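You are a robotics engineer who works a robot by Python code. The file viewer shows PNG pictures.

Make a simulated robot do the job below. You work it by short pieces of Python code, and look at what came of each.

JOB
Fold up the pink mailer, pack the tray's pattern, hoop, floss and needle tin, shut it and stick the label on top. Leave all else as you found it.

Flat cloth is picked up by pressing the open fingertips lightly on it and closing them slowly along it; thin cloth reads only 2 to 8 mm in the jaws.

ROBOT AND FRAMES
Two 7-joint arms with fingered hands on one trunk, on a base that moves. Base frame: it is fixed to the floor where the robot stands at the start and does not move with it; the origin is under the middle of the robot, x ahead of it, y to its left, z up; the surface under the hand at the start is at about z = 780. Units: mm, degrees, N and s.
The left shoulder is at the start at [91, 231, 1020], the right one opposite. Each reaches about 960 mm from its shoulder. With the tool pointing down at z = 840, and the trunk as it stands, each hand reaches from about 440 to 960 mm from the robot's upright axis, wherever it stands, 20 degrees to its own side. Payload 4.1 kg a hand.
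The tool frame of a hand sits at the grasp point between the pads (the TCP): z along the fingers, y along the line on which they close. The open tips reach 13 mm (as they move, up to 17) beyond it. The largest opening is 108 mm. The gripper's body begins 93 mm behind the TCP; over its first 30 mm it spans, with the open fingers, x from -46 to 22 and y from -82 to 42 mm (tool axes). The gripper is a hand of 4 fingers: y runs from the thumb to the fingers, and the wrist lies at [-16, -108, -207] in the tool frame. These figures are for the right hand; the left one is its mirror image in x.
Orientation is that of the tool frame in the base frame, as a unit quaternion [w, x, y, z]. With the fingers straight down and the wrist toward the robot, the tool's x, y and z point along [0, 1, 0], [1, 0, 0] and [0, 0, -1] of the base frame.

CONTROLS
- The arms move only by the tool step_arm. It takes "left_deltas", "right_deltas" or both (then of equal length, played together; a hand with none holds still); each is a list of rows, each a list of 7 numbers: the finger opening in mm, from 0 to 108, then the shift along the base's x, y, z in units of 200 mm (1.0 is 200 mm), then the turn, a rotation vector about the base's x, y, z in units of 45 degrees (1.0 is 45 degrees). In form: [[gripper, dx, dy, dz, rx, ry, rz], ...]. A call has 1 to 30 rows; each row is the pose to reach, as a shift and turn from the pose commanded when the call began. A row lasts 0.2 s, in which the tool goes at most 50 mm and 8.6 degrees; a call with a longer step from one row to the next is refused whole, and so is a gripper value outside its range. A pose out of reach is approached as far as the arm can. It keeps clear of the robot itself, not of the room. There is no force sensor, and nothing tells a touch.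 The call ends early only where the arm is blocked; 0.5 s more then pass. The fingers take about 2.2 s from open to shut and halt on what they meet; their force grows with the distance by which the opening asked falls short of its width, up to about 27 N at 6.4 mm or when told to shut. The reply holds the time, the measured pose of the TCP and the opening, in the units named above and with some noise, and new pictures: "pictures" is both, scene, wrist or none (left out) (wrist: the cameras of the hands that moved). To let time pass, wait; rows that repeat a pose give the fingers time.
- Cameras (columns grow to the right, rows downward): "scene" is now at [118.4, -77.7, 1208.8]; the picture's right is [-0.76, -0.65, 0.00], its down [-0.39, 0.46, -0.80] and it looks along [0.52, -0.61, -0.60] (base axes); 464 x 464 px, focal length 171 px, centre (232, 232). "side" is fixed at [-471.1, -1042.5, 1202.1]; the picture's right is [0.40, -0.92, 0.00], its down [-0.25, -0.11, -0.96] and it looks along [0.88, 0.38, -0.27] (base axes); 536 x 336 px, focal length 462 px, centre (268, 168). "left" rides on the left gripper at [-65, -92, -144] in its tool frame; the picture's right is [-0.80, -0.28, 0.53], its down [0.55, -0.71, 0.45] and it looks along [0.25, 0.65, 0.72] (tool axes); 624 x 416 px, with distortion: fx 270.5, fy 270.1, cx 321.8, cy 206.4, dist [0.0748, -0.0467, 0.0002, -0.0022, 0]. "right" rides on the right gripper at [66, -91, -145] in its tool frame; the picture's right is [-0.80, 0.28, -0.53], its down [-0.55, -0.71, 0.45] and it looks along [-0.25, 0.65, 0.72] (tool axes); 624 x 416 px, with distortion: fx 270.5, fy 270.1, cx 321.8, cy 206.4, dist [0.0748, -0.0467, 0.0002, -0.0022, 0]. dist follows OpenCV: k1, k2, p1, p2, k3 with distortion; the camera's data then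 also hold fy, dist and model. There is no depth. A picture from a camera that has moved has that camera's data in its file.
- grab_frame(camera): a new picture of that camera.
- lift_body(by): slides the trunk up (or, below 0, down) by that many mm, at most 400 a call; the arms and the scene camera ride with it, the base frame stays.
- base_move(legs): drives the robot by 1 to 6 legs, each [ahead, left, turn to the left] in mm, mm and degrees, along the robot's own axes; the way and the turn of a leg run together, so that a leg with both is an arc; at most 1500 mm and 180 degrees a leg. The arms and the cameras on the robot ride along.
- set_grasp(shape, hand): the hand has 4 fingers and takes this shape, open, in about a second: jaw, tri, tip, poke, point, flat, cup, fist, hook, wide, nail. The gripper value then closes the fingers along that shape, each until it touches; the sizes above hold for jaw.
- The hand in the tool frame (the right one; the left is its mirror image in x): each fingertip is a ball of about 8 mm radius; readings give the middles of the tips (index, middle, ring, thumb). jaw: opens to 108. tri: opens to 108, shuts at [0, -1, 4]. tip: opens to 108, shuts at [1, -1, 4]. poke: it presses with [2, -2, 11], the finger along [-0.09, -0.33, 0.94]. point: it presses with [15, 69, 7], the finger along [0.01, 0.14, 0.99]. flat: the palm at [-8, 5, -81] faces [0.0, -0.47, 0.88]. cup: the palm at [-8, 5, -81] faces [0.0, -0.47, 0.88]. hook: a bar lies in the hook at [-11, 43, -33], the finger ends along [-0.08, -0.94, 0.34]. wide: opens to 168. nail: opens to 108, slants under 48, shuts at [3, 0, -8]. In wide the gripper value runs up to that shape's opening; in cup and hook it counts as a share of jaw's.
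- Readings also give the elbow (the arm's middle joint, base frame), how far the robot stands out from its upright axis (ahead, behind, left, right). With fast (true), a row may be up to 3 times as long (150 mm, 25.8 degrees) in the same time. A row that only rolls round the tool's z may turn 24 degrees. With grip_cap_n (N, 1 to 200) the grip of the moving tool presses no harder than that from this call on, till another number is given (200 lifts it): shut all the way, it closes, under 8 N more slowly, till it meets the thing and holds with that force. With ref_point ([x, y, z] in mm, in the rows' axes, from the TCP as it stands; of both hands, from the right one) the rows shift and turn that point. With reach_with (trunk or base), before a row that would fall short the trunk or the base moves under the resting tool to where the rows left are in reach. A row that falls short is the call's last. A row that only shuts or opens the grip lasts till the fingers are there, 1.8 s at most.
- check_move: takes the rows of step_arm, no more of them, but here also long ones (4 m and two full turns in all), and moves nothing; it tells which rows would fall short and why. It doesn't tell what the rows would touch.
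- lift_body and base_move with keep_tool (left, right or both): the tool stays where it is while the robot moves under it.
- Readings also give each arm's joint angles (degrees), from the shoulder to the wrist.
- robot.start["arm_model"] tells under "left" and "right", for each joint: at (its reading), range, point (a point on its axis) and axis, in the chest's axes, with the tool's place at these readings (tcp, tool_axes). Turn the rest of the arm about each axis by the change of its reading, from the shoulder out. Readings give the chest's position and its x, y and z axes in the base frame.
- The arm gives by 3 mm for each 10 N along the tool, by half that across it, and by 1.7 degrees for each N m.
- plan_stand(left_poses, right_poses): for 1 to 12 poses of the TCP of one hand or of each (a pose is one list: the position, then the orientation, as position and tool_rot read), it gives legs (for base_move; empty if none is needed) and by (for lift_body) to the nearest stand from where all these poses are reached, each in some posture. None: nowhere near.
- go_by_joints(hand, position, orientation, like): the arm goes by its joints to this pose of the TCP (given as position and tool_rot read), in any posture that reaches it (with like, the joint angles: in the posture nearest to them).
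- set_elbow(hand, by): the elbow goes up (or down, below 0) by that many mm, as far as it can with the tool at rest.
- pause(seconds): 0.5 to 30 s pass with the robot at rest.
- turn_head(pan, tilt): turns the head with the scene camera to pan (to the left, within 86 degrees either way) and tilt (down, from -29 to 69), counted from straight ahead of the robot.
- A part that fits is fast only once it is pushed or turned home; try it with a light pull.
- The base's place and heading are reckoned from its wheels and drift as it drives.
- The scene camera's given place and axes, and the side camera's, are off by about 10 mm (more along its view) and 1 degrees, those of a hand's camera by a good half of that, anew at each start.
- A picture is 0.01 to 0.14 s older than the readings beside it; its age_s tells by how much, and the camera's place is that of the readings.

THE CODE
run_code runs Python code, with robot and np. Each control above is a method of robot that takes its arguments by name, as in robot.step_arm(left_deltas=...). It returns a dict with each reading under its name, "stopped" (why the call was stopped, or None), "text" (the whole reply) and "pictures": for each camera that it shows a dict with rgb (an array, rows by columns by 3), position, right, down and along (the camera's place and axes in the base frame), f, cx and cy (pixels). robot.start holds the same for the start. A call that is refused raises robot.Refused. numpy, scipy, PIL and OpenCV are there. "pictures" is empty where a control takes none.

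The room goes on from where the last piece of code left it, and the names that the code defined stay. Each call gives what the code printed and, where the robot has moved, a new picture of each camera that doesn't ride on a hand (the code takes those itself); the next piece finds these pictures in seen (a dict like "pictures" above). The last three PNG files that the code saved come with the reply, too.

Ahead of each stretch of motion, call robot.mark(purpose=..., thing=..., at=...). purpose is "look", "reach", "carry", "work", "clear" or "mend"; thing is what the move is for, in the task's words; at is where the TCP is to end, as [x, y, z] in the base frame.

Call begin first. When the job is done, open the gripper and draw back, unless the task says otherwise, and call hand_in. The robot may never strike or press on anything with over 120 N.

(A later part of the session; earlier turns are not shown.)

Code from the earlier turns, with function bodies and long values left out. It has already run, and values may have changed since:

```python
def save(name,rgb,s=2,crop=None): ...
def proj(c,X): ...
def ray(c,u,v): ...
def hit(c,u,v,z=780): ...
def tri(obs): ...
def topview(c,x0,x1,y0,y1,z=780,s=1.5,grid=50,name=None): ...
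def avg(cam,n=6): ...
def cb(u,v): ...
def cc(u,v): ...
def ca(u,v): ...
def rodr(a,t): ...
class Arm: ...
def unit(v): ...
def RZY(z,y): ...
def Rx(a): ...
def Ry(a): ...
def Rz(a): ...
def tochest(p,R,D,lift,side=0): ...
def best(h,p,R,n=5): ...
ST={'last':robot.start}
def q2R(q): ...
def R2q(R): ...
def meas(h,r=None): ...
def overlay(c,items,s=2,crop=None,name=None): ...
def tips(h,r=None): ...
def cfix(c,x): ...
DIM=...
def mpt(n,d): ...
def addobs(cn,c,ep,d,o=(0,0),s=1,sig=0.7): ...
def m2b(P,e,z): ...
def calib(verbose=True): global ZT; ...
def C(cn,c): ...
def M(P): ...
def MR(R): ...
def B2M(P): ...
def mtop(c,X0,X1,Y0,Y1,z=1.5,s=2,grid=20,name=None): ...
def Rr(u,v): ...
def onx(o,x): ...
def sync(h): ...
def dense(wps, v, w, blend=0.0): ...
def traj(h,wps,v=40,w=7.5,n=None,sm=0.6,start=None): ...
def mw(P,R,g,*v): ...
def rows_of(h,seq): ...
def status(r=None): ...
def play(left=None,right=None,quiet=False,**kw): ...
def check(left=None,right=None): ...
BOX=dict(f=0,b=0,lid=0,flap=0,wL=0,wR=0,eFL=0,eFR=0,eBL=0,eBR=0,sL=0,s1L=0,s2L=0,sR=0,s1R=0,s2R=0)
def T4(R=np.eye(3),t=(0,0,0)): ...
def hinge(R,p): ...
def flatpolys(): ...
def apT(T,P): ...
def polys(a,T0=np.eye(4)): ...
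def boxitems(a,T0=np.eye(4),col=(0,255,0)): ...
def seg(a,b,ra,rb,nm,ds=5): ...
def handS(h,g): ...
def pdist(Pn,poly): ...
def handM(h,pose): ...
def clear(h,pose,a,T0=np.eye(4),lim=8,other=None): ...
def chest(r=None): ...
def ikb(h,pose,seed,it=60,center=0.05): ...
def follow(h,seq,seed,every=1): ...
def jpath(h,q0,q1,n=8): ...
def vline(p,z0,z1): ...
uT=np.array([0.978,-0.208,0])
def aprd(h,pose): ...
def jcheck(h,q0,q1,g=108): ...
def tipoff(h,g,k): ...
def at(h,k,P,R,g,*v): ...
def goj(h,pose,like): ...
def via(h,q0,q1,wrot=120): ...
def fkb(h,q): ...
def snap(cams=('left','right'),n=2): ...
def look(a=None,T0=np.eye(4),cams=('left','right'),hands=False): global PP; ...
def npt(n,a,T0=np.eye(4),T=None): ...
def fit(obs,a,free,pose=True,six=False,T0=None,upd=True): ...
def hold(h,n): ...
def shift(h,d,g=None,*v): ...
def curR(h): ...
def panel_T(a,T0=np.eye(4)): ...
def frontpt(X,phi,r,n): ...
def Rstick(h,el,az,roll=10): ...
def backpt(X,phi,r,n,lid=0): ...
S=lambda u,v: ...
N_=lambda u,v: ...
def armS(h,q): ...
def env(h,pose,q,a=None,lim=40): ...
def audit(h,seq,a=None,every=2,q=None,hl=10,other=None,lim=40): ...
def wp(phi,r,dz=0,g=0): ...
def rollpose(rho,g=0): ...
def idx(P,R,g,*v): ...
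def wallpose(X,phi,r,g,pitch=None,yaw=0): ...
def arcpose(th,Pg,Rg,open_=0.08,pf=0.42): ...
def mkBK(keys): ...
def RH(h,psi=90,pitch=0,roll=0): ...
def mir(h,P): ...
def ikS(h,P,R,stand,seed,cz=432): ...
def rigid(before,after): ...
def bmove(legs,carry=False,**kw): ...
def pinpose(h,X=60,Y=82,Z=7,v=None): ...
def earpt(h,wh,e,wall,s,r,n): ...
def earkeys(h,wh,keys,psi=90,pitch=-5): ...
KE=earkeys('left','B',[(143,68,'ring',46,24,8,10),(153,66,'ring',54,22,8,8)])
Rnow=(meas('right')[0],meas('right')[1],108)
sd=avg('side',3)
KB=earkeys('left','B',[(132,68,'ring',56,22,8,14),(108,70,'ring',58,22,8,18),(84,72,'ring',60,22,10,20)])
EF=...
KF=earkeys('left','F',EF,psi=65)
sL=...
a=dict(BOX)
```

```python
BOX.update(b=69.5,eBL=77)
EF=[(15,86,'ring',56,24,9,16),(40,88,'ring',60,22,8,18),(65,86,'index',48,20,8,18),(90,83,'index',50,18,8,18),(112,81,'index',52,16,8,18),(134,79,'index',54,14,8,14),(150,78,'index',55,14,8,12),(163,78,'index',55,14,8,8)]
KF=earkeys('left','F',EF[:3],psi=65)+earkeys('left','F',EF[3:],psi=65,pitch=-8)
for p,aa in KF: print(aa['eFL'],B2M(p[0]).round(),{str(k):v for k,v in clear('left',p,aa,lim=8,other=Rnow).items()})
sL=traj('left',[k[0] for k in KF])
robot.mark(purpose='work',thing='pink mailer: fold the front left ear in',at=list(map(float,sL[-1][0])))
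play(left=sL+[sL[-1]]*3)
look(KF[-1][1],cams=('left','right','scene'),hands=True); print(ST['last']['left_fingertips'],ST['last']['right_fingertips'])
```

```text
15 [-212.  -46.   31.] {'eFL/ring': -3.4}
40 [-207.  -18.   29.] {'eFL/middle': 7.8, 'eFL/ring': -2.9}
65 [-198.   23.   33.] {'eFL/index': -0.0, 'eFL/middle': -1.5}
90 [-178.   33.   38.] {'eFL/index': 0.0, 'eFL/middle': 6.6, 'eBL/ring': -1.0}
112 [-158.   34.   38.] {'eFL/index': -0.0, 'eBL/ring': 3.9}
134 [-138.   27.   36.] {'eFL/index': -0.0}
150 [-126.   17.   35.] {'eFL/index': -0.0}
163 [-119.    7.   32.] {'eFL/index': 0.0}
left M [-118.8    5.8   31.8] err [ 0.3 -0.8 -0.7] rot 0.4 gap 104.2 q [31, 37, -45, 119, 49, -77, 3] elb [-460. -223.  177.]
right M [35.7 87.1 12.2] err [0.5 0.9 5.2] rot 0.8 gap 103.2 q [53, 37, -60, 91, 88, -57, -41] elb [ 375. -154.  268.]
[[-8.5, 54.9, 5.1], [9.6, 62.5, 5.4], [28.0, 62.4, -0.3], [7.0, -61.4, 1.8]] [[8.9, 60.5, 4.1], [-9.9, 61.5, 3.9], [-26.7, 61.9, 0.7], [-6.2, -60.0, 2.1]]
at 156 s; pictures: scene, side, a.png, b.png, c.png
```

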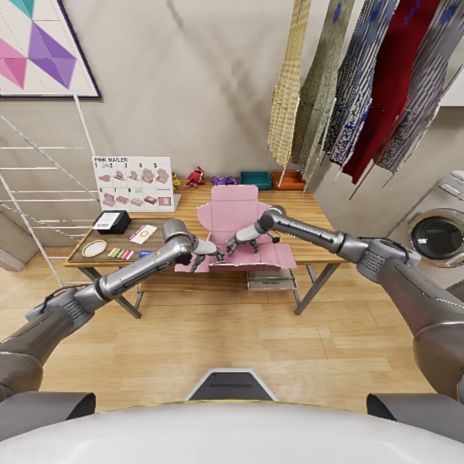

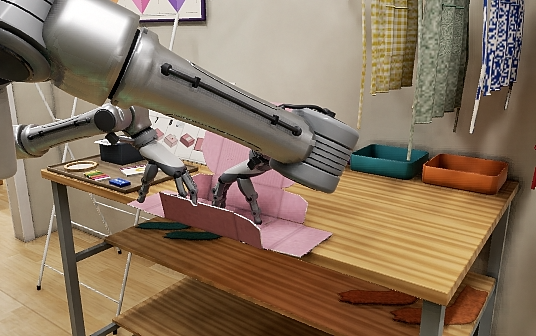

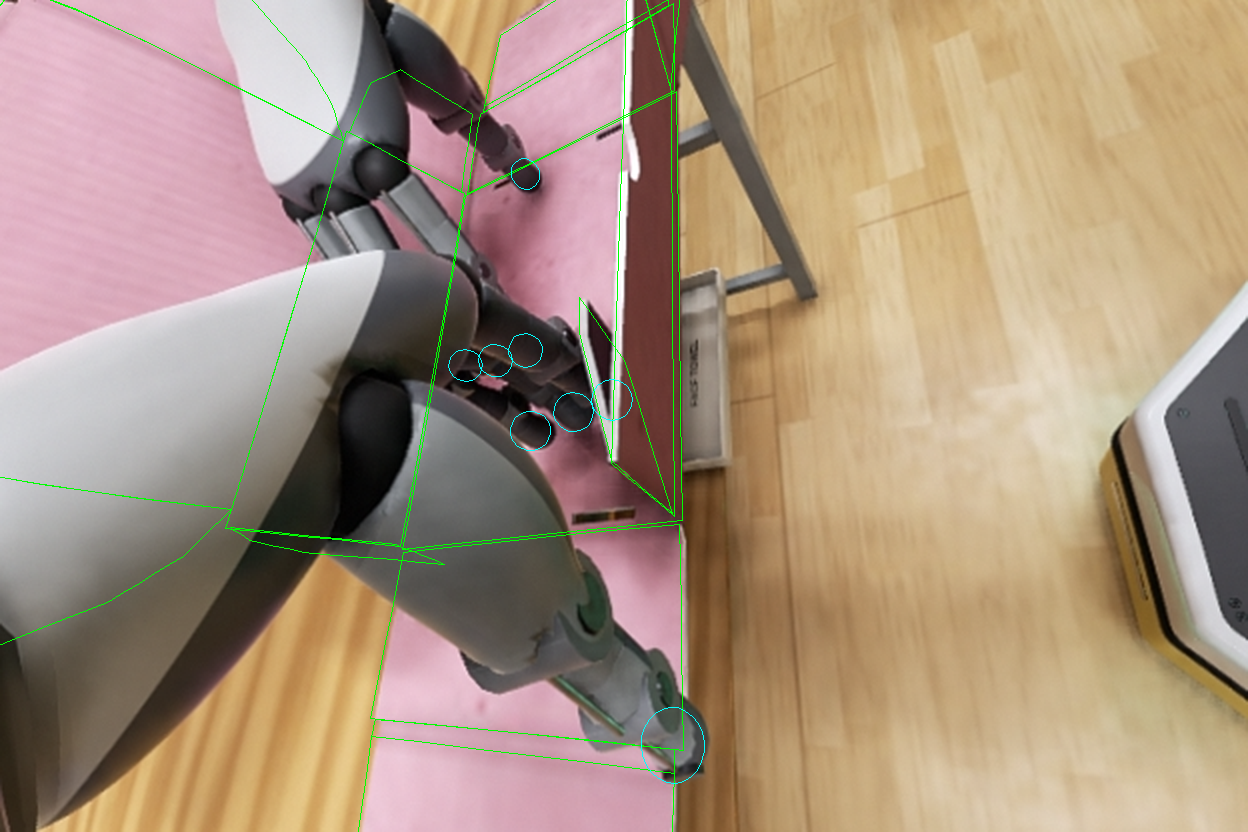

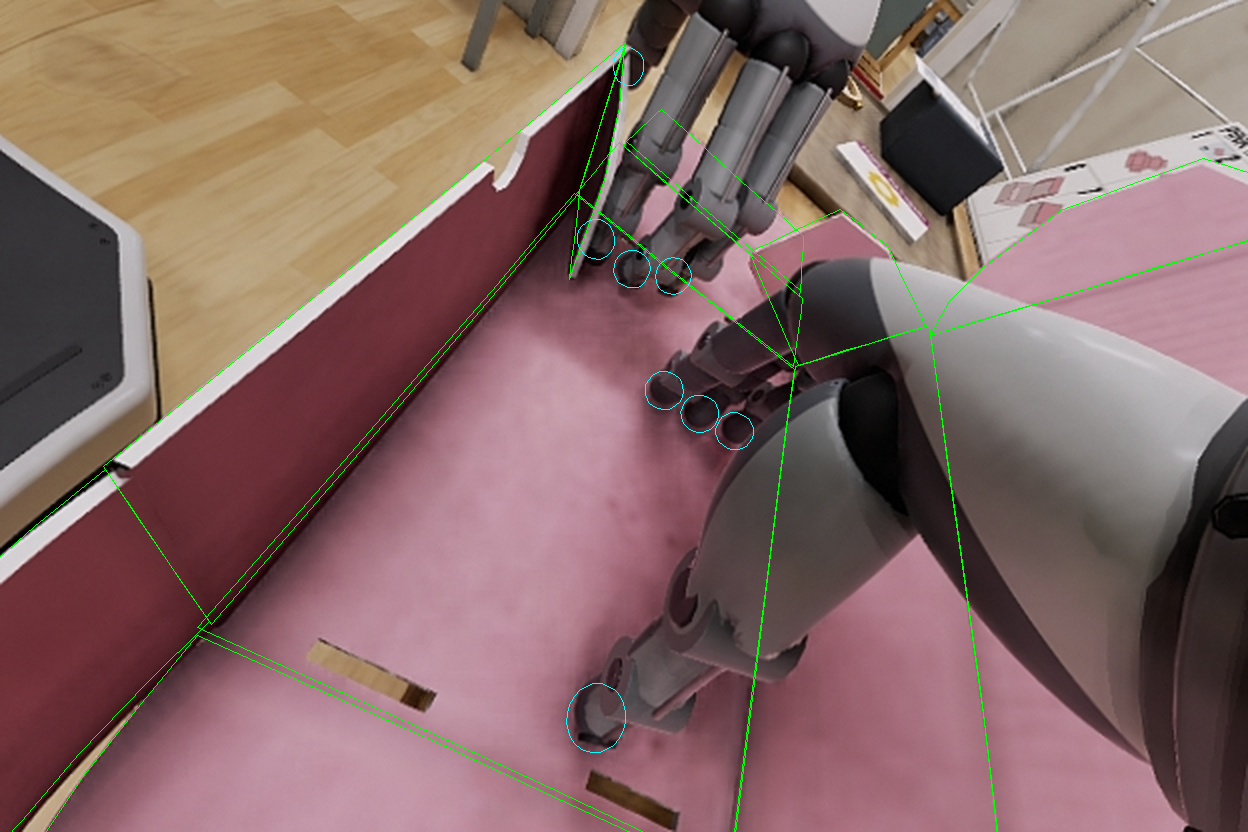

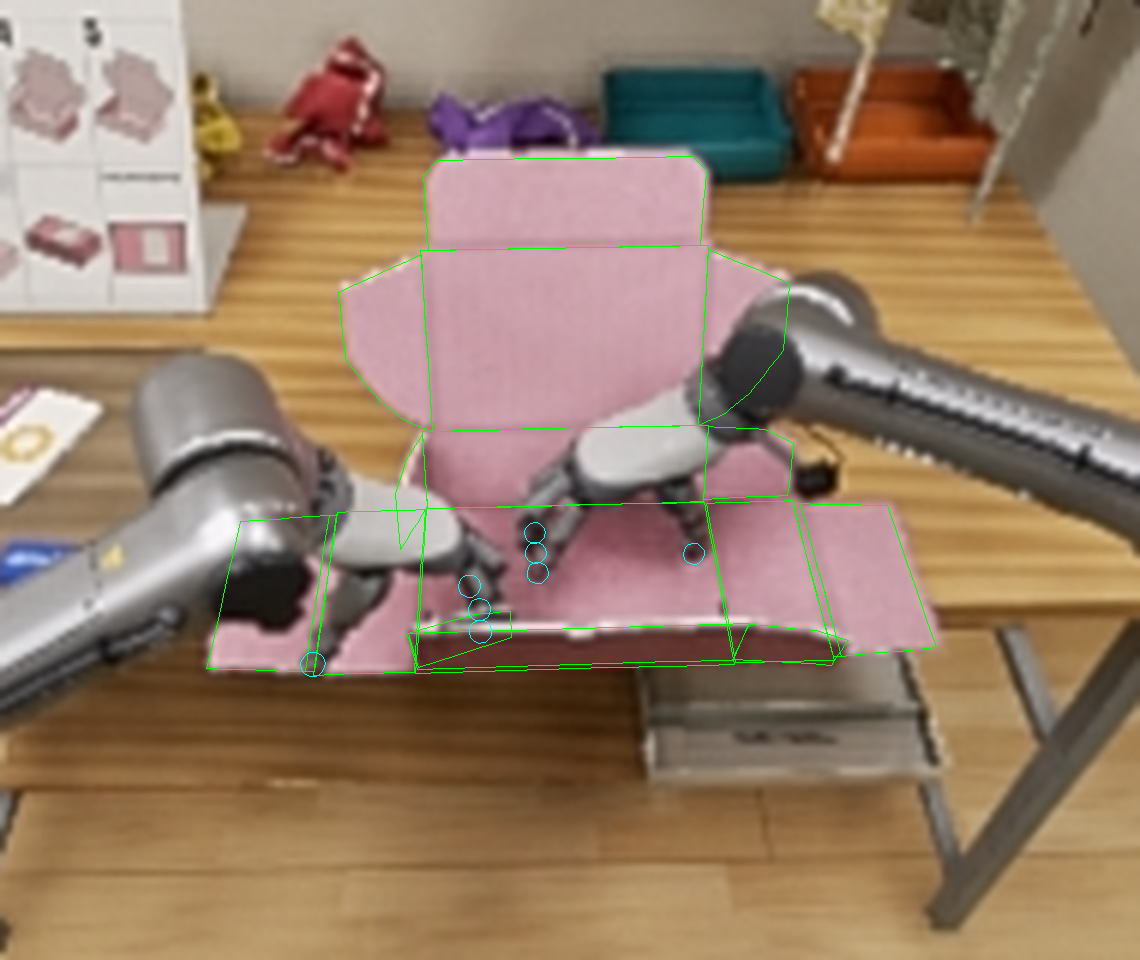

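```python
def qg(seq,g0):
    out=[]; g=g0; gf=seq[-1][2]
    for i,s in enumerate(seq):
        if abs(s[2]-g)>=3.3 and (abs(s[2]-gf)>=3.3 or s[2]==gf): g=s[2]
        elif abs(s[2]-gf)<3.3 and abs(gf-g)>=3.3 and all(abs(x[2]-gf)<3.3 for x in seq[i:]): g=gf
        out.append((s[0],s[1],g))
    return out
def sidest(h,root,s1,s2,base=None):
    S_='L' if h=='left' else 'R'; a=dict(base or BOX); a.update({'s'+S_:root,'s1'+S_:s1,'s2'+S_:s2})
    for w in 'FB': a['e'+w+S_]=max(a['e'+w+S_],90-max(0,90-root)*0.55)
    return a
def innerpt(h,a,s,Y,n):
    S_='L' if h=='left' else 'R'; sg=-1 if h=='left' else 1
    return apT(panel_T(a)['s2'+S_],np.array([sg*(DIM['so']+5+s),Y,-n]))
def outerpt(h,a,s,Y,n):
    S_='L' if h=='left' else 'R'; sg=-1 if h=='left' else 1
    return apT(panel_T(a)['s'+S_],np.array([sg*(DIM['W']+1.3+s),Y,-n]))
def twopt(h,Pt,Pf,Y,v=None,g=None):
    """thumb tip at Pt, middle finger tip at Pf (X,Z only); TCP at Y"""
    sg=-1 if h=='left' else 1
    d=np.array([-sg*(Pf[0]-Pt[0]),Pf[2]-Pt[2]]); L=np.linalg.norm(d)
    gs=np.linspace(0,108,217); Ls=[np.linalg.norm((tipoff(h,x,'middle')-tipoff(h,x,'thumb'))[1:]) for x in gs]; gg=float(np.interp(L,Ls,gs))
    dd=(tipoff(h,gg,'middle')-tipoff(h,gg,'thumb')); pit=np.degrees(np.arctan2(d[1],d[0])+np.arctan2(dd[2],dd[1]))
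    R=RH(h,90,pit); p=(np.array(Pt)+np.array(Pf))/2-R@(tipoff(h,gg,'middle')+tipoff(h,gg,'thumb'))/2; p[1]=Y
    return mw(p,R,gg if g is None else g)+((v,) if v else ()),pit
def liftkeys(h):
    K=[]
    for root,s1,s2,s,Y,n,psi,pit,g,v in [(0,0,0,47,32,28,78,40,108,12),(10,5,5,42,36,16,78,40,108,14),(22,10,9,38,46,8,78,40,108,18),(38,14,13,33,60,8,80,40,104,20),(56,17,16,28,74,8,84,38,92,20),(74,20,19,25,84,8,88,38,80,18),(86,22,21,26,88,8,90,42,66,12)]:
        a=sidest(h,root,s1,s2); K.append((at(h,'ring',innerpt(h,a,s,Y,n),RH(h,psi,pit),g,v),a))
    return K
def rollkeys(h,keys,Y=60):
    K=[]
    for root,s1,s2,s,zt,v in keys:
        a=sidest(h,root,s1,s2); p,pit=twopt(h,outerpt(h,a,zt,0,8),innerpt(h,a,s,0,8),Y,v); K.append((p,a)); print('   pitch',round(pit),'g',round(p[2]))
    return K
BOX.update(eFL=83,f=82)
KL=liftkeys('left'); KR=rollkeys('left',[(88,31,31,36,52,12),(87,41,41,40,50,10),(89,55,55,42,46,10),(90,70,70,42,42,10),(90,82,82,40,38,8),(90,90,90,38,36,6)])
def env2(h,p,q,a,lim=40):
    o=env(h,p,q,a,lim); Pn,r,N=handM(h,p); ed=503+np.zeros(len(Pn))
    u=M(Pn)@uT; d=np.hypot(np.maximum(Pn[:,2],0),np.maximum(503-u,0))-r; i=d.argmin()
    if d[i]<20: o['tbl/'+N[i]]=round(float(d[i]))
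    return {str(k):v for k,v in o.items()}
def audit2(h,K,other=None,q=None,hl=8):
    q=np.array(ST['last'][h+'_joint angles'] if q is None else q,float)
    for p,a in K:
        for it in range(2): q,e,Ps=ikb(h,p,q,20,0.02)
        print(B2M(p[0]).round(),round(p[2]),q.round().astype(int).tolist(),'' if e<2 else 'ERR %.0f'%e,env2(h,p,q,a),{str(k):v for k,v in clear(h,p,a,lim=hl,other=other).items() if not k.startswith('table')})
    return q
audit2('left',KL+KR,Rnow);
```

```text
pitch 54 g 46
   pitch 42 g 49
   pitch 23 g 44
   pitch 6 g 32
   pitch -3 g 18
   pitch -6 g 7
[-278.   -6.  -68.] 108 [12, 48, -26, 81, 133, -60, -98]  {'table/wrist': 39, 'tray/palm': 32, 'tbl/ring': 13} {'s2L/middle': -3.1, 's2L/ring': -4.0}
[-275.   -2.  -27.] 108 [9, 46, -16, 90, 123, -63, -87]  {'tbl/ring': 14} {'s2L/index': 6.6, 's2L/middle': -4.7, 's2L/ring': -5.3}
[-260.    8.    9.] 108 [8, 43, -11, 96, 117, -64, -78]  {} {'s2L/index': -3.4, 's2L/middle': -2.6, 's2L/ring': -3.6}
[-236.   24.   37.] 104 [11, 40, -9, 98, 113, -66, -72]  {} {'s2L/index': -6.1, 's2L/middle': -4.4, 's2L/ring': 0.0}
[-205.   41.   61.] 92 [17, 39, -11, 98, 109, -69, -67]  {'tbl/thumb': 19} {'s2L/index': -5.8, 's2L/middle': -4.7, 's2L/ring': -0.0}
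[-169.   54.   73.] 80 [22, 36, -13, 96, 108, -71, -66]  {} {'s2L/index': -4.5, 's2L/middle': -4.3, 's2L/ring': -0.0}
[-139.   60.   77.] 66 [24, 31, -13, 92, 109, -73, -68]  {} {'s2L/index': -4.0, 's2L/middle': -4.0, 's2L/ring': 0.0}
[-110.   60.   81.] 46 [23, 24, -7, 86, 114, -76, -75]  {} {'eFL/thumb': 3.5, 'sL/thumb': -0.0, 's2L/index': -0.4, 's2L/middle': -0.0, 's2L/ring': 3.6}
[-105.   60.   75.] 49 [24, 28, -14, 94, 105, -71, -65]  {} {'eFL/thumb': 3.7, 'sL/thumb': -0.0, 's2L/index': -0.5, 's2L/middle': -0.0, 's2L/ring': 3.3}
[-98.  60.  63.] 44 [30, 33, -26, 101, 90, -68, -50]  {} {'eFL/thumb': 3.1, 'sL/thumb': -0.0, 's2L/index': -0.5, 's2L/middle': -0.0, 's2L/ring': 2.8}
[-99.  60.  50.] 32 [38, 37, -39, 103, 79, -69, -37]  {} {'eFL/thumb': 3.0, 'sL/thumb': -0.0, 's2L/index': -0.4, 's2L/middle': -0.0, 's2L/ring': 2.1}
[-105.   60.   42.] 18 [43, 38, -47, 104, 75, -71, -30]  {} {'eFL/thumb': 3.0, 'sL/thumb': -0.0, 's1L/thumb': 7.5, 's2L/index': -0.3, 's2L/middle': -0.0, 's2L/ring': 1.2}
[-110.   60.   39.] 7 [45, 39, -51, 104, 74, -70, -28]  {} {'eFL/index': 3.4, 'eFL/middle': 3.7, 'eFL/thumb': 3.0, 'eBL/ring': 3.9, 'sL/index': 6.4, 'sL/middle': 6.5, 'sL/ring': 6.9, 'sL/thumb': -0.0, 's2L/index': -0.1, 's2L/middle': -0.0, 's2L/ring': 0.4, 's2L/thumb': 6.5}
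at 156 s; pictures: none, as the robot has not moved
```

```python
KRel=earkeys('left','F',[(140,79,'index',52,16,8,14),(112,81,'index',48,18,8,18),(82,82,'index',44,20,10,22)],psi=66,pitch=-6)
W=[k[0] for k in KRel]+[at('left','ring',[-190,38,34],RH('left',70,6),108,30),at('left','ring',[-230,-16,22],RH('left',74,22),108,30),at('left','ring',[-242,-20,-22],RH('left',78,37),108,25),KL[0][0][:3]+(20,)]
sL=traj('left',W); a=dict(BOX)
q=audit2('left',[(p,a) for p in sL[4:]],Rnow,hl=12)
r=robot.check_move(left_deltas=rows_of('left',sL)); print(r['text'][:100])
```

```text
[-189.   21.   36.] 108 [29, 47, -41, 118, 59, -68, -7]  {'tbl/middle': 19} {'eFL/index': 5.2, 'eFL/middle': 9.1}
[-212.    7.   32.] 108 [25, 52, -39, 121, 64, -61, -12]  {} {}
[-235.  -10.   26.] 108 [19, 57, -36, 122, 70, -53, -21]  {} {}
[-254.  -30.   16.] 108 [12, 61, -33, 121, 81, -45, -33]  {} {}
[-270.  -49.    2.] 108 [7, 62, -29, 119, 95, -42, -50]  {} {}
[-279.  -58.  -17.] 108 [2, 57, -22, 112, 107, -47, -67]  {} {}
[-282.  -58.  -41.] 108 [0, 49, -15, 103, 113, -57, -78]  {} {}
[-283.  -51.  -57.] 108 [0, 42, -9, 96, 114, -65, -84]  {} {}
[-282.  -33.  -63.] 108 [2, 37, -6, 90, 112, -70, -86]  {} {'s2L/ring': -2.3}
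[-280.  -16.  -66.] 108 [5, 34, -4, 86, 111, -73, -87]  {} {'s2L/middle': 1.9, 's2L/ring': -4.7}
[-278.   -6.  -68.] 108 [6, 33, -3, 84, 110, -75, -87]  {'table/wrist': 39, 'tray/palm': 32, 'tbl/ring': 13} {'s2L/middle': -3.1, 's2L/ring': -4.0}
every row is in reach
left fingertips at the last pose, as now bent (base frame): [[394.0, -289.0, 7
at 156 s; pictures: scene, side
```

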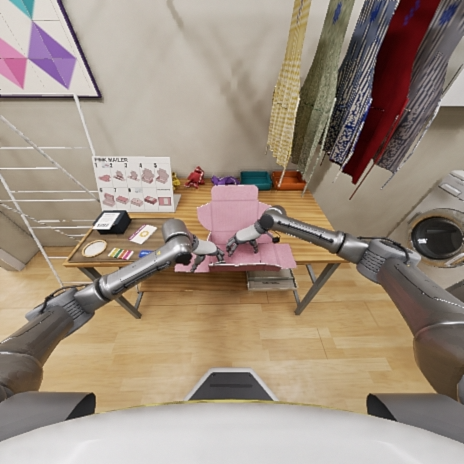

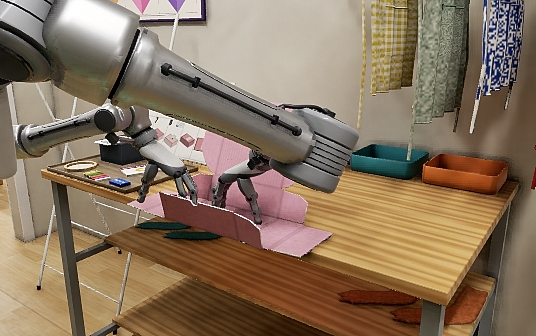

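```python
W=[k[0] for k in KRel]+[at('left','ring',[-190,38,34],RH('left',70,6),108,30),at('left','ring',[-230,-16,22],RH('left',74,22),108,30),at('left','ring',[-240,-22,-32],RH('left',78,38),108,25),at('left','ring',[-238,32,-37],RH('left',78,40),108,20)]
sL=traj('left',W)
q=audit2('left',[(p,a) for p in sL[-4:]],Rnow,hl=12,q=[0,49,-15,103,113,-57,-78])
robot.mark(purpose='reach',thing='pink mailer: under the left side panel',at=list(map(float,sL[-1][0])))
play(left=sL)
look(BOX,cams=('left','right','scene'),hands=True); print(ST['last']['left_fingertips'],B2M(tips('left')))
```

```text
[-281.  -50.  -69.] 108 [1, 40, -9, 92, 114, -67, -87]  {} {}
[-280.  -32.  -74.] 108 [3, 36, -6, 88, 112, -71, -88]  {} {'s2L/ring': 3.0}
[-279.  -15.  -76.] 108 [5, 34, -4, 84, 110, -74, -88]  {} {'s2L/middle': 7.0, 's2L/ring': 2.6}
[-279.   -6.  -77.] 108 [7, 32, -3, 82, 109, -76, -88]  {'table/wrist': 38, 'tray/palm': 32, 'tbl/ring': 13} {'s2L/middle': 4.2, 's2L/ring': 3.3}
left M [-281.2   -5.2  -75.9] err [-2.7  0.6  1. ] rot 0.4 gap 105.7 q [8, 39, -12, 81, 119, -69, -93] elb [-505. -355.  143.]
right M [36.4 87.8 14. ] err [1.2 1.6 7. ] rot 0.8 gap 103.3 q [52, 37, -60, 91, 88, -57, -41] elb [ 373. -153.  268.]
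[[-9.4, 60.1, 4.0], [8.7, 61.3, 5.6], [28.0, 62.4, -0.3], [7.0, -61.4, 1.8]] [[-231.8   -4.4  -40.2]
 [-233.7   13.8  -40.5]
 [-240.6   32.   -35.2]
 [-327.4   -7.7 -116.9]]
at 159 s; pictures: scene, side, a.png, b.png, c.png
```

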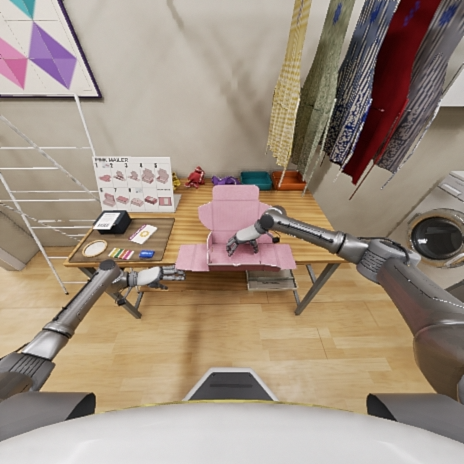

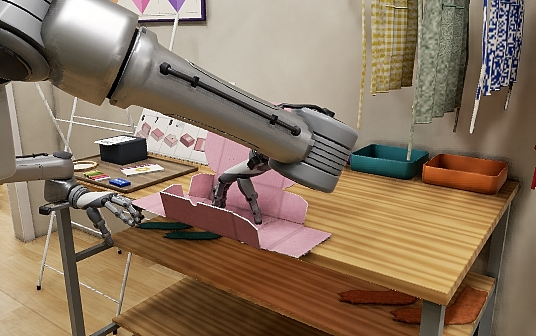

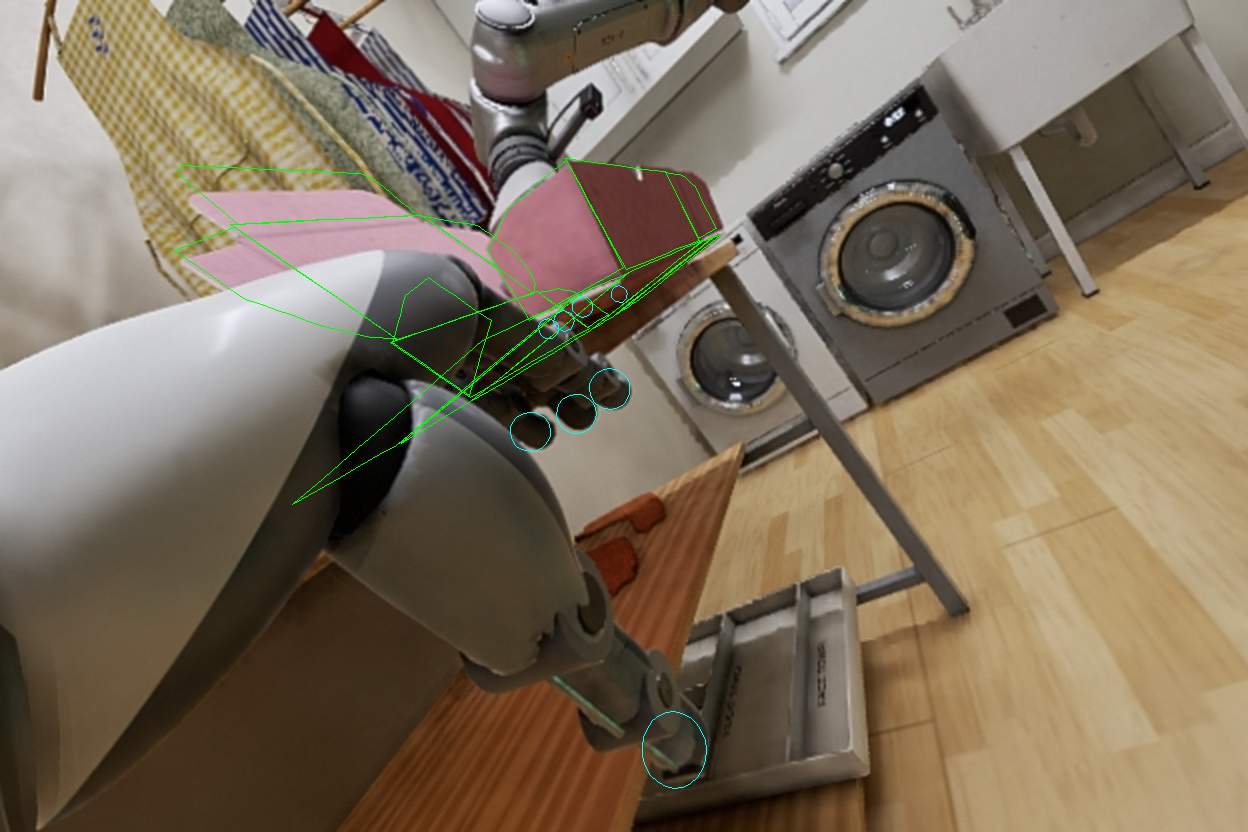

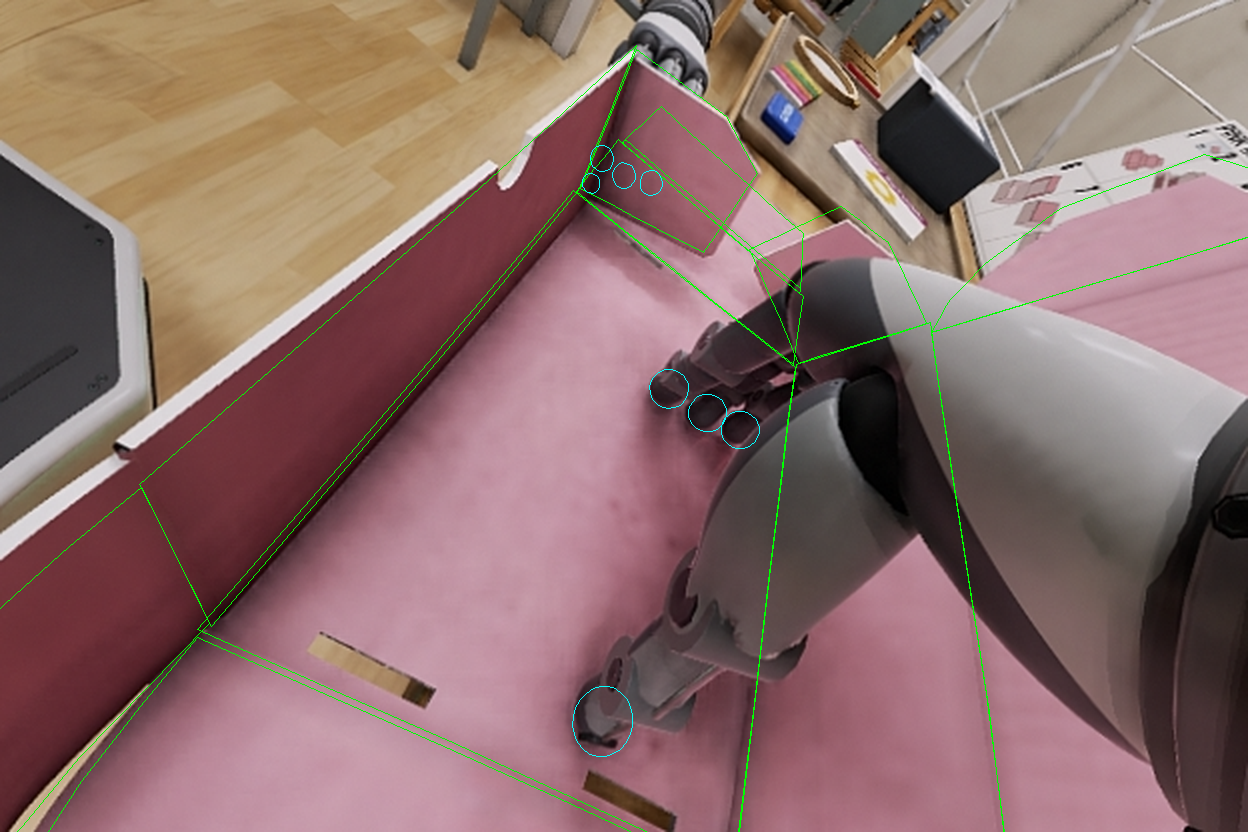

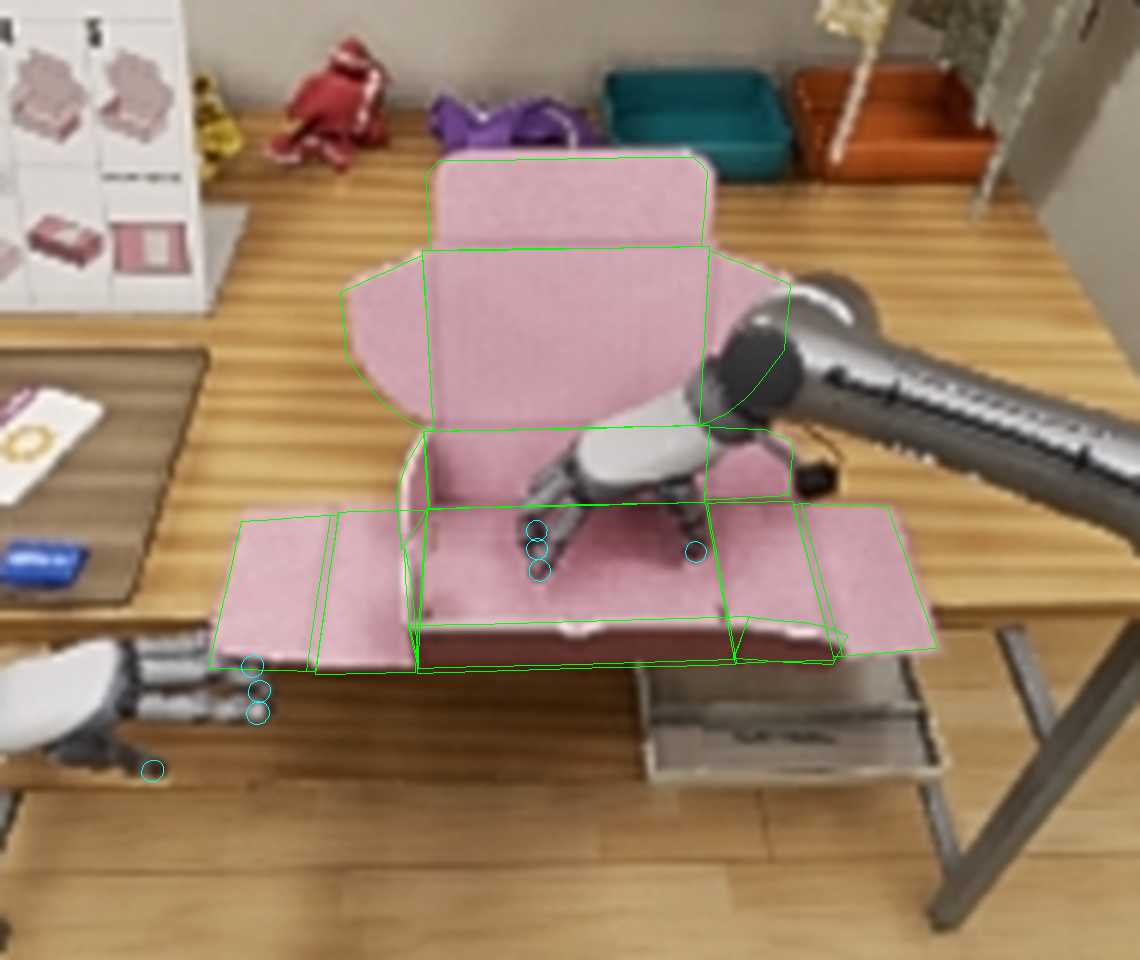

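```python
sd=avg('side',4); overlay(C('side',sd),boxitems(BOX),6,(130,100,350,270),'a.png')
obs=[('left',PP['left'],{'Lw2':(184,258),'Lf1':(190,197),'LeF4':(569,159),'LeF1':(535,316)},(0,0),2),
     ('right',PP['right'],{'Rs1':(315,642),'Rs2':(430,698),'Rs3':(587,780),'Rs4':(676,823),'Lw2':(1212,177),'LeF1':(711,255),'LeF2':(759,174),'LeF3':(728,120),'LeF4':(636,53),'LeB1':(756,257),'LeB2':(850,221),'ReF4':(124,447)},(0,0),2),
     ('scene',PP['scene'],{'LiF':(207,667),'RiF':(940,649),'RiB':(892,503),'LiB':(243,513)},(140,160),6)]
a=dict(BOX); fit(obs,a,['b','f','eFL','eBL','wL','lid'],upd=False)
fit(obs,a,['b','f','eFL','eBL','wL'],upd=False);
```

```text
pose [ 353.  -515.3  -12.8] shift in M [-2.8  1.3] dth -1.2 {'b': np.float64(67.8), 'f': np.float64(78.3), 'eFL': np.float64(90.9), 'eBL': np.float64(84.5), 'wL': np.float64(10.1), 'lid': np.float64(-3.6)} 
 rms 1.89 [(('left', 'Lw2'), [-4.7, 1.8]), (('left', 'Lf1'), [-8.0, -0.1]), (('left', 'LeF1'), [-3.0, -0.8]), (('right', 'LeF4'), [0.9, -3.8])]
pose [ 352.8 -515.3  -12.8] shift in M [-2.8  1. ] dth -1.1 {'b': np.float64(65.5), 'f': np.float64(78.4), 'eFL': np.float64(90.6), 'eBL': np.float64(85.7), 'wL': np.float64(10.2)} 
 rms 2.01 [(('left', 'Lw2'), [-4.6, 1.8]), (('left', 'Lf1'), [-8.0, -1.4]), (('left', 'LeF1'), [-2.9, -0.8]), (('right', 'LeF4'), [0.7, -4.0]), (('right', 'LeB2'), [4.1, 0.0])]
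at 159 s; pictures: a.png
```

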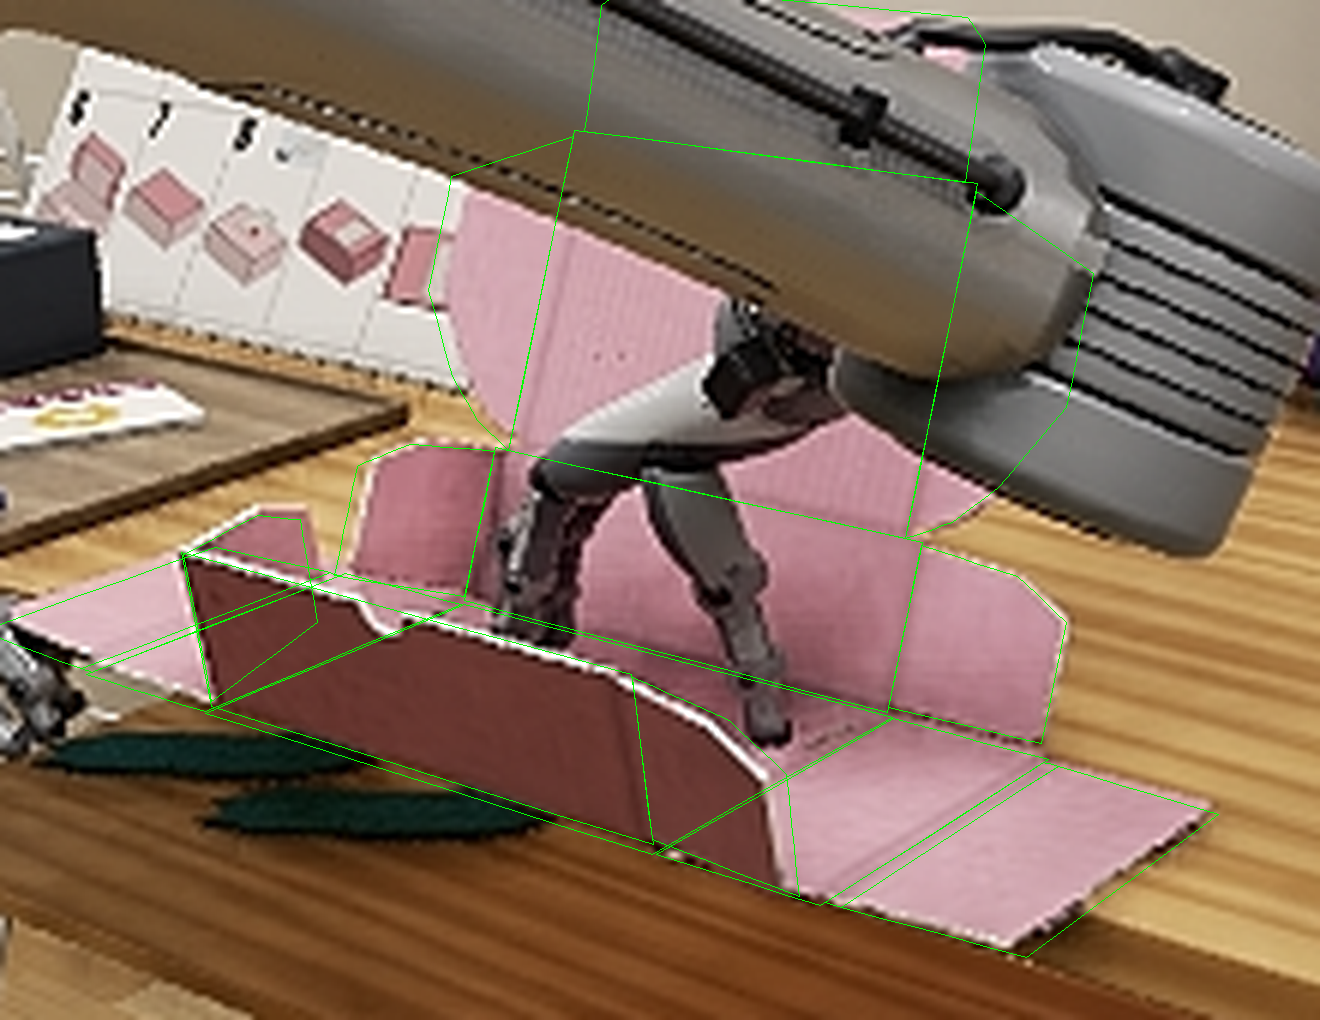

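```python
del obs[0][2]['Lf1']
fit(obs,BOX,['b','f','eFL','eBL','wL','lid'])
KL=liftkeys('left')
sL=qg(traj('left',[k[0] for k in KL[:5]]),108)
robot.mark(purpose='work',thing='pink mailer: raise the left side wall',at=list(map(float,sL[-1][0])))
play(left=sL)
look(KL[4][1],cams=('left','right','side'),hands=True); print(ST['last']['left_fingertips'],B2M(tips('left')))
```

```text
pose [ 353.  -515.3  -12.8] shift in M [-2.8  1.3] dth -1.2 {'b': np.float64(67.7), 'f': np.float64(78.3), 'eFL': np.float64(91.0), 'eBL': np.float64(84.7), 'wL': np.float64(9.1), 'lid': np.float64(-3.0)} 
 rms 1.45 [(('left', 'Lw2'), [-4.9, 1.9]), (('left', 'LeF1'), [-3.0, -0.8]), (('right', 'LeF4'), [0.8, -3.9])]
left M [-204.8   40.7   60.2] err [-0.1 -0.5 -0.5] rot 0.6 gap 94.4 q [20, 44, -18, 96, 117, -63, -71] elb [-513. -301.  186.]
right M [37.1 87.4 13.9] err [0.8 1.7 6.9] rot 0.6 gap 103.3 q [53, 37, -60, 91, 87, -57, -41] elb [ 383. -148.  267.]
[[-8.5, 53.0, 5.4], [9.8, 57.1, 4.1], [28.0, 53.5, 0.2], [6.6, -52.5, 2.9]] [[-159.    37.5   88.6]
 [-158.7   56.    92.1]
 [-166.    73.5   92.9]
 [-244.8   42.7   25.6]]
at 163 s; pictures: scene, side, a.png, b.png, c.png
```

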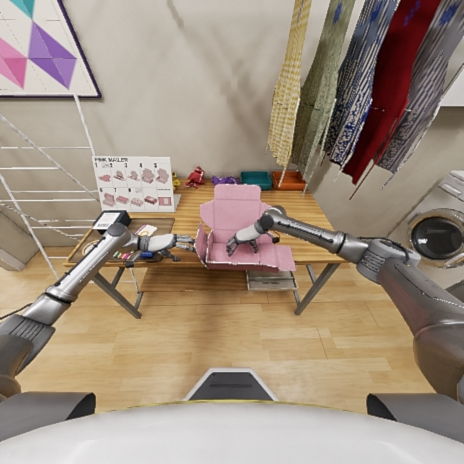

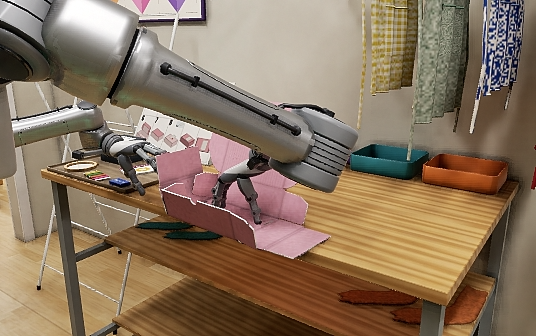

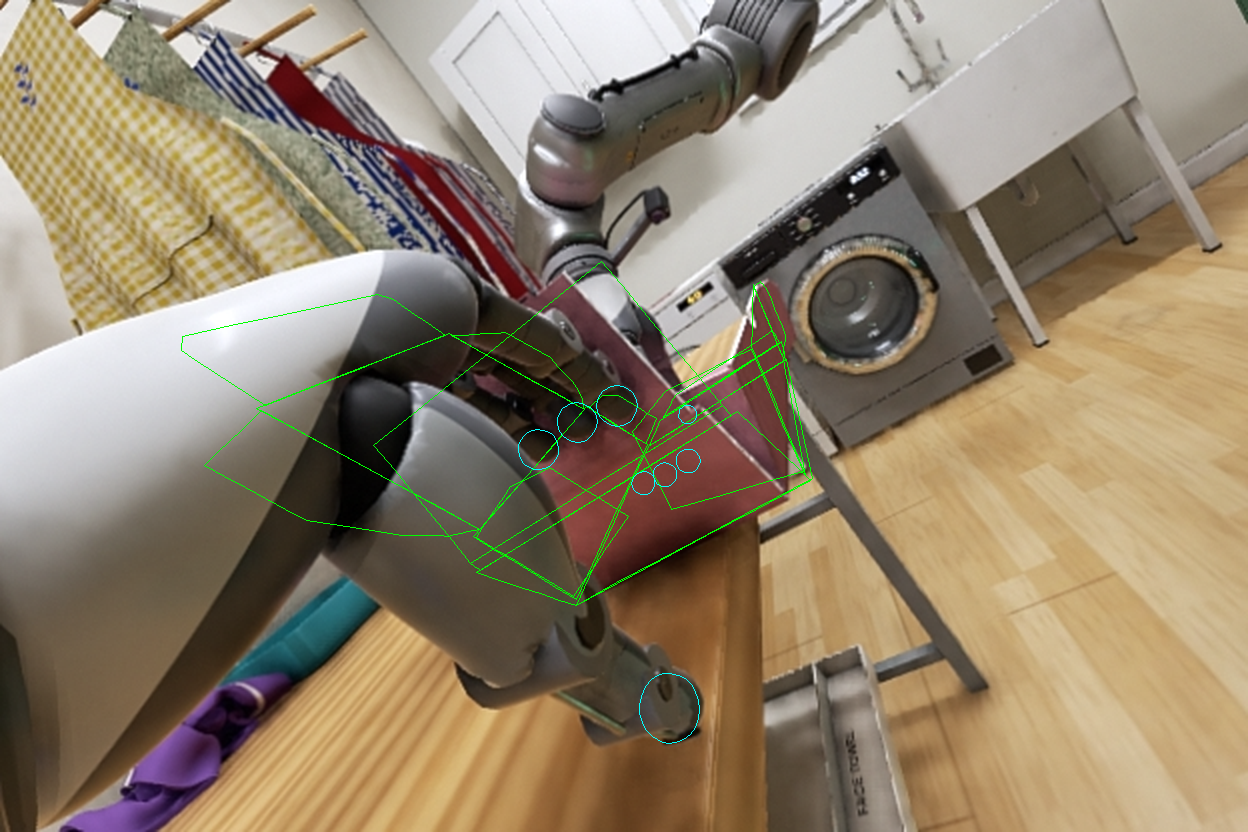

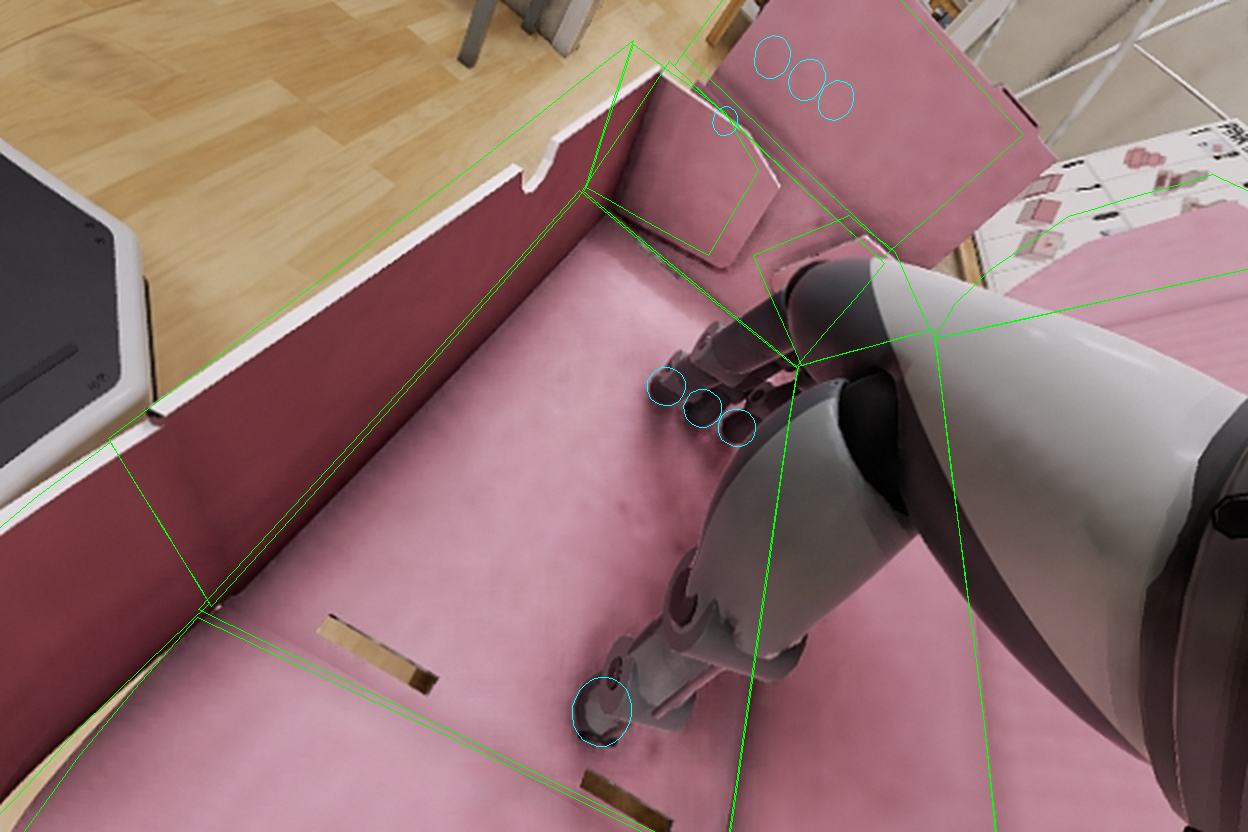

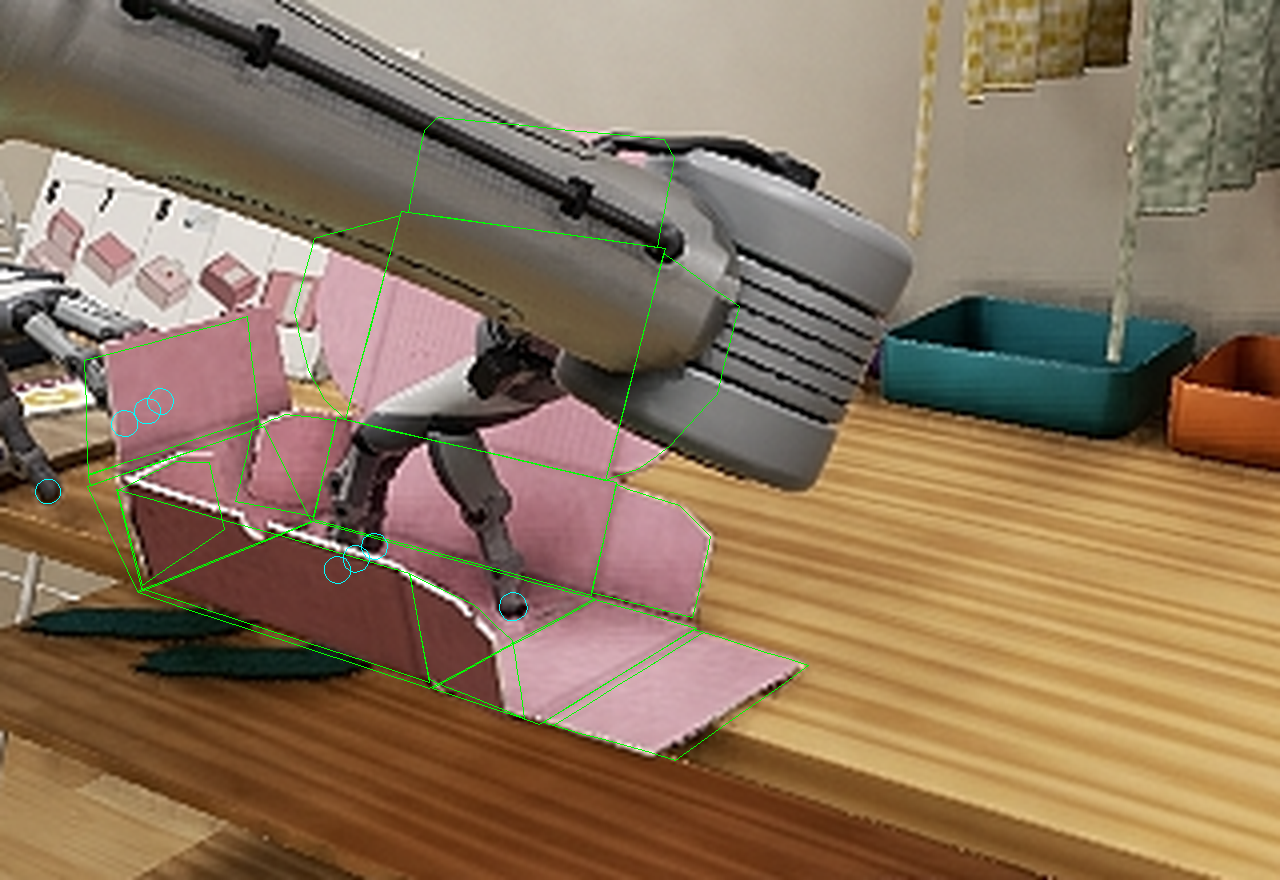

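```python
obs=[('left',PP['left'],{'LiF-':(563,273),'LeF4':(754,288),'LF-':(787,500)},(0,0),2),
     ('right',PP['right'],{'Rs1':(324,624),'Rs2':(433,687),'Rs3':(585,778),'Rs4':(671,826),'Lw2':(1234,199),'LeF1':(725,268),'LeF2':(780,186),'LeF3':(748,131),'LeF4':(662,69),'LeB2':(865,236),'ReF4':(157,411),'LiB':(1057,157),'LF':(603,212),'LoF':(696,83)},(0,0),2),
     ('side',PP['side'],{'LiF':(105,343),'LiB':(271,305),'RiF':(652,753),'RiB':(802,664),'ReB2':(711,537)},(130,70),4)]
a=dict(KL[4][1]); fit(obs,a,['b','f','eFL','eBL','sL','s1L','s2L','wL'])
BOX.update({k:a[k] for k in ['b','f','wL']}); print(B2M(tips('left')),B2M(tips('right')))
overlay(C('left',PP['left']),boxitems(a),2,None,'a.png'); overlay(C('right',PP['right']),boxitems(a),2,None,'b.png');overlay(C('side',PP['side']),boxitems(a),6,(130,100,350,270),'c.png');
```

```text
pose [ 360.7 -512.1  -15.8] shift in M [-4.9  6.8] dth -3.0 {'b': np.float64(68.8), 'f': np.float64(77.6), 'eFL': np.float64(90.2), 'eBL': np.float64(85.7), 'sL': np.float64(63.2), 's1L': np.float64(19.2), 's2L': np.float64(3.1), 'wL': np.float64(7.6)} 
 rms 6.34 [(('left', 'LeF4'), [-13.4, 38.8]), (('right', 'LeF4'), [-0.2, -4.0]), (('right', 'LF'), [1.0, -4.5]), (('right', 'LoF'), [2.6, -3.4])]
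[[-155.5   22.5   88.6]
 [-156.1   41.    92.1]
 [-164.3   58.1   92.9]
 [-241.5   23.2   25.6]] [[-22.1  69.7  11.3]
 [-25.   88.4  11.9]
 [-25.8 105.1  14.7]
 [ 95.9  93.5  10.7]]
at 163 s; pictures: a.png, b.png, c.png
```

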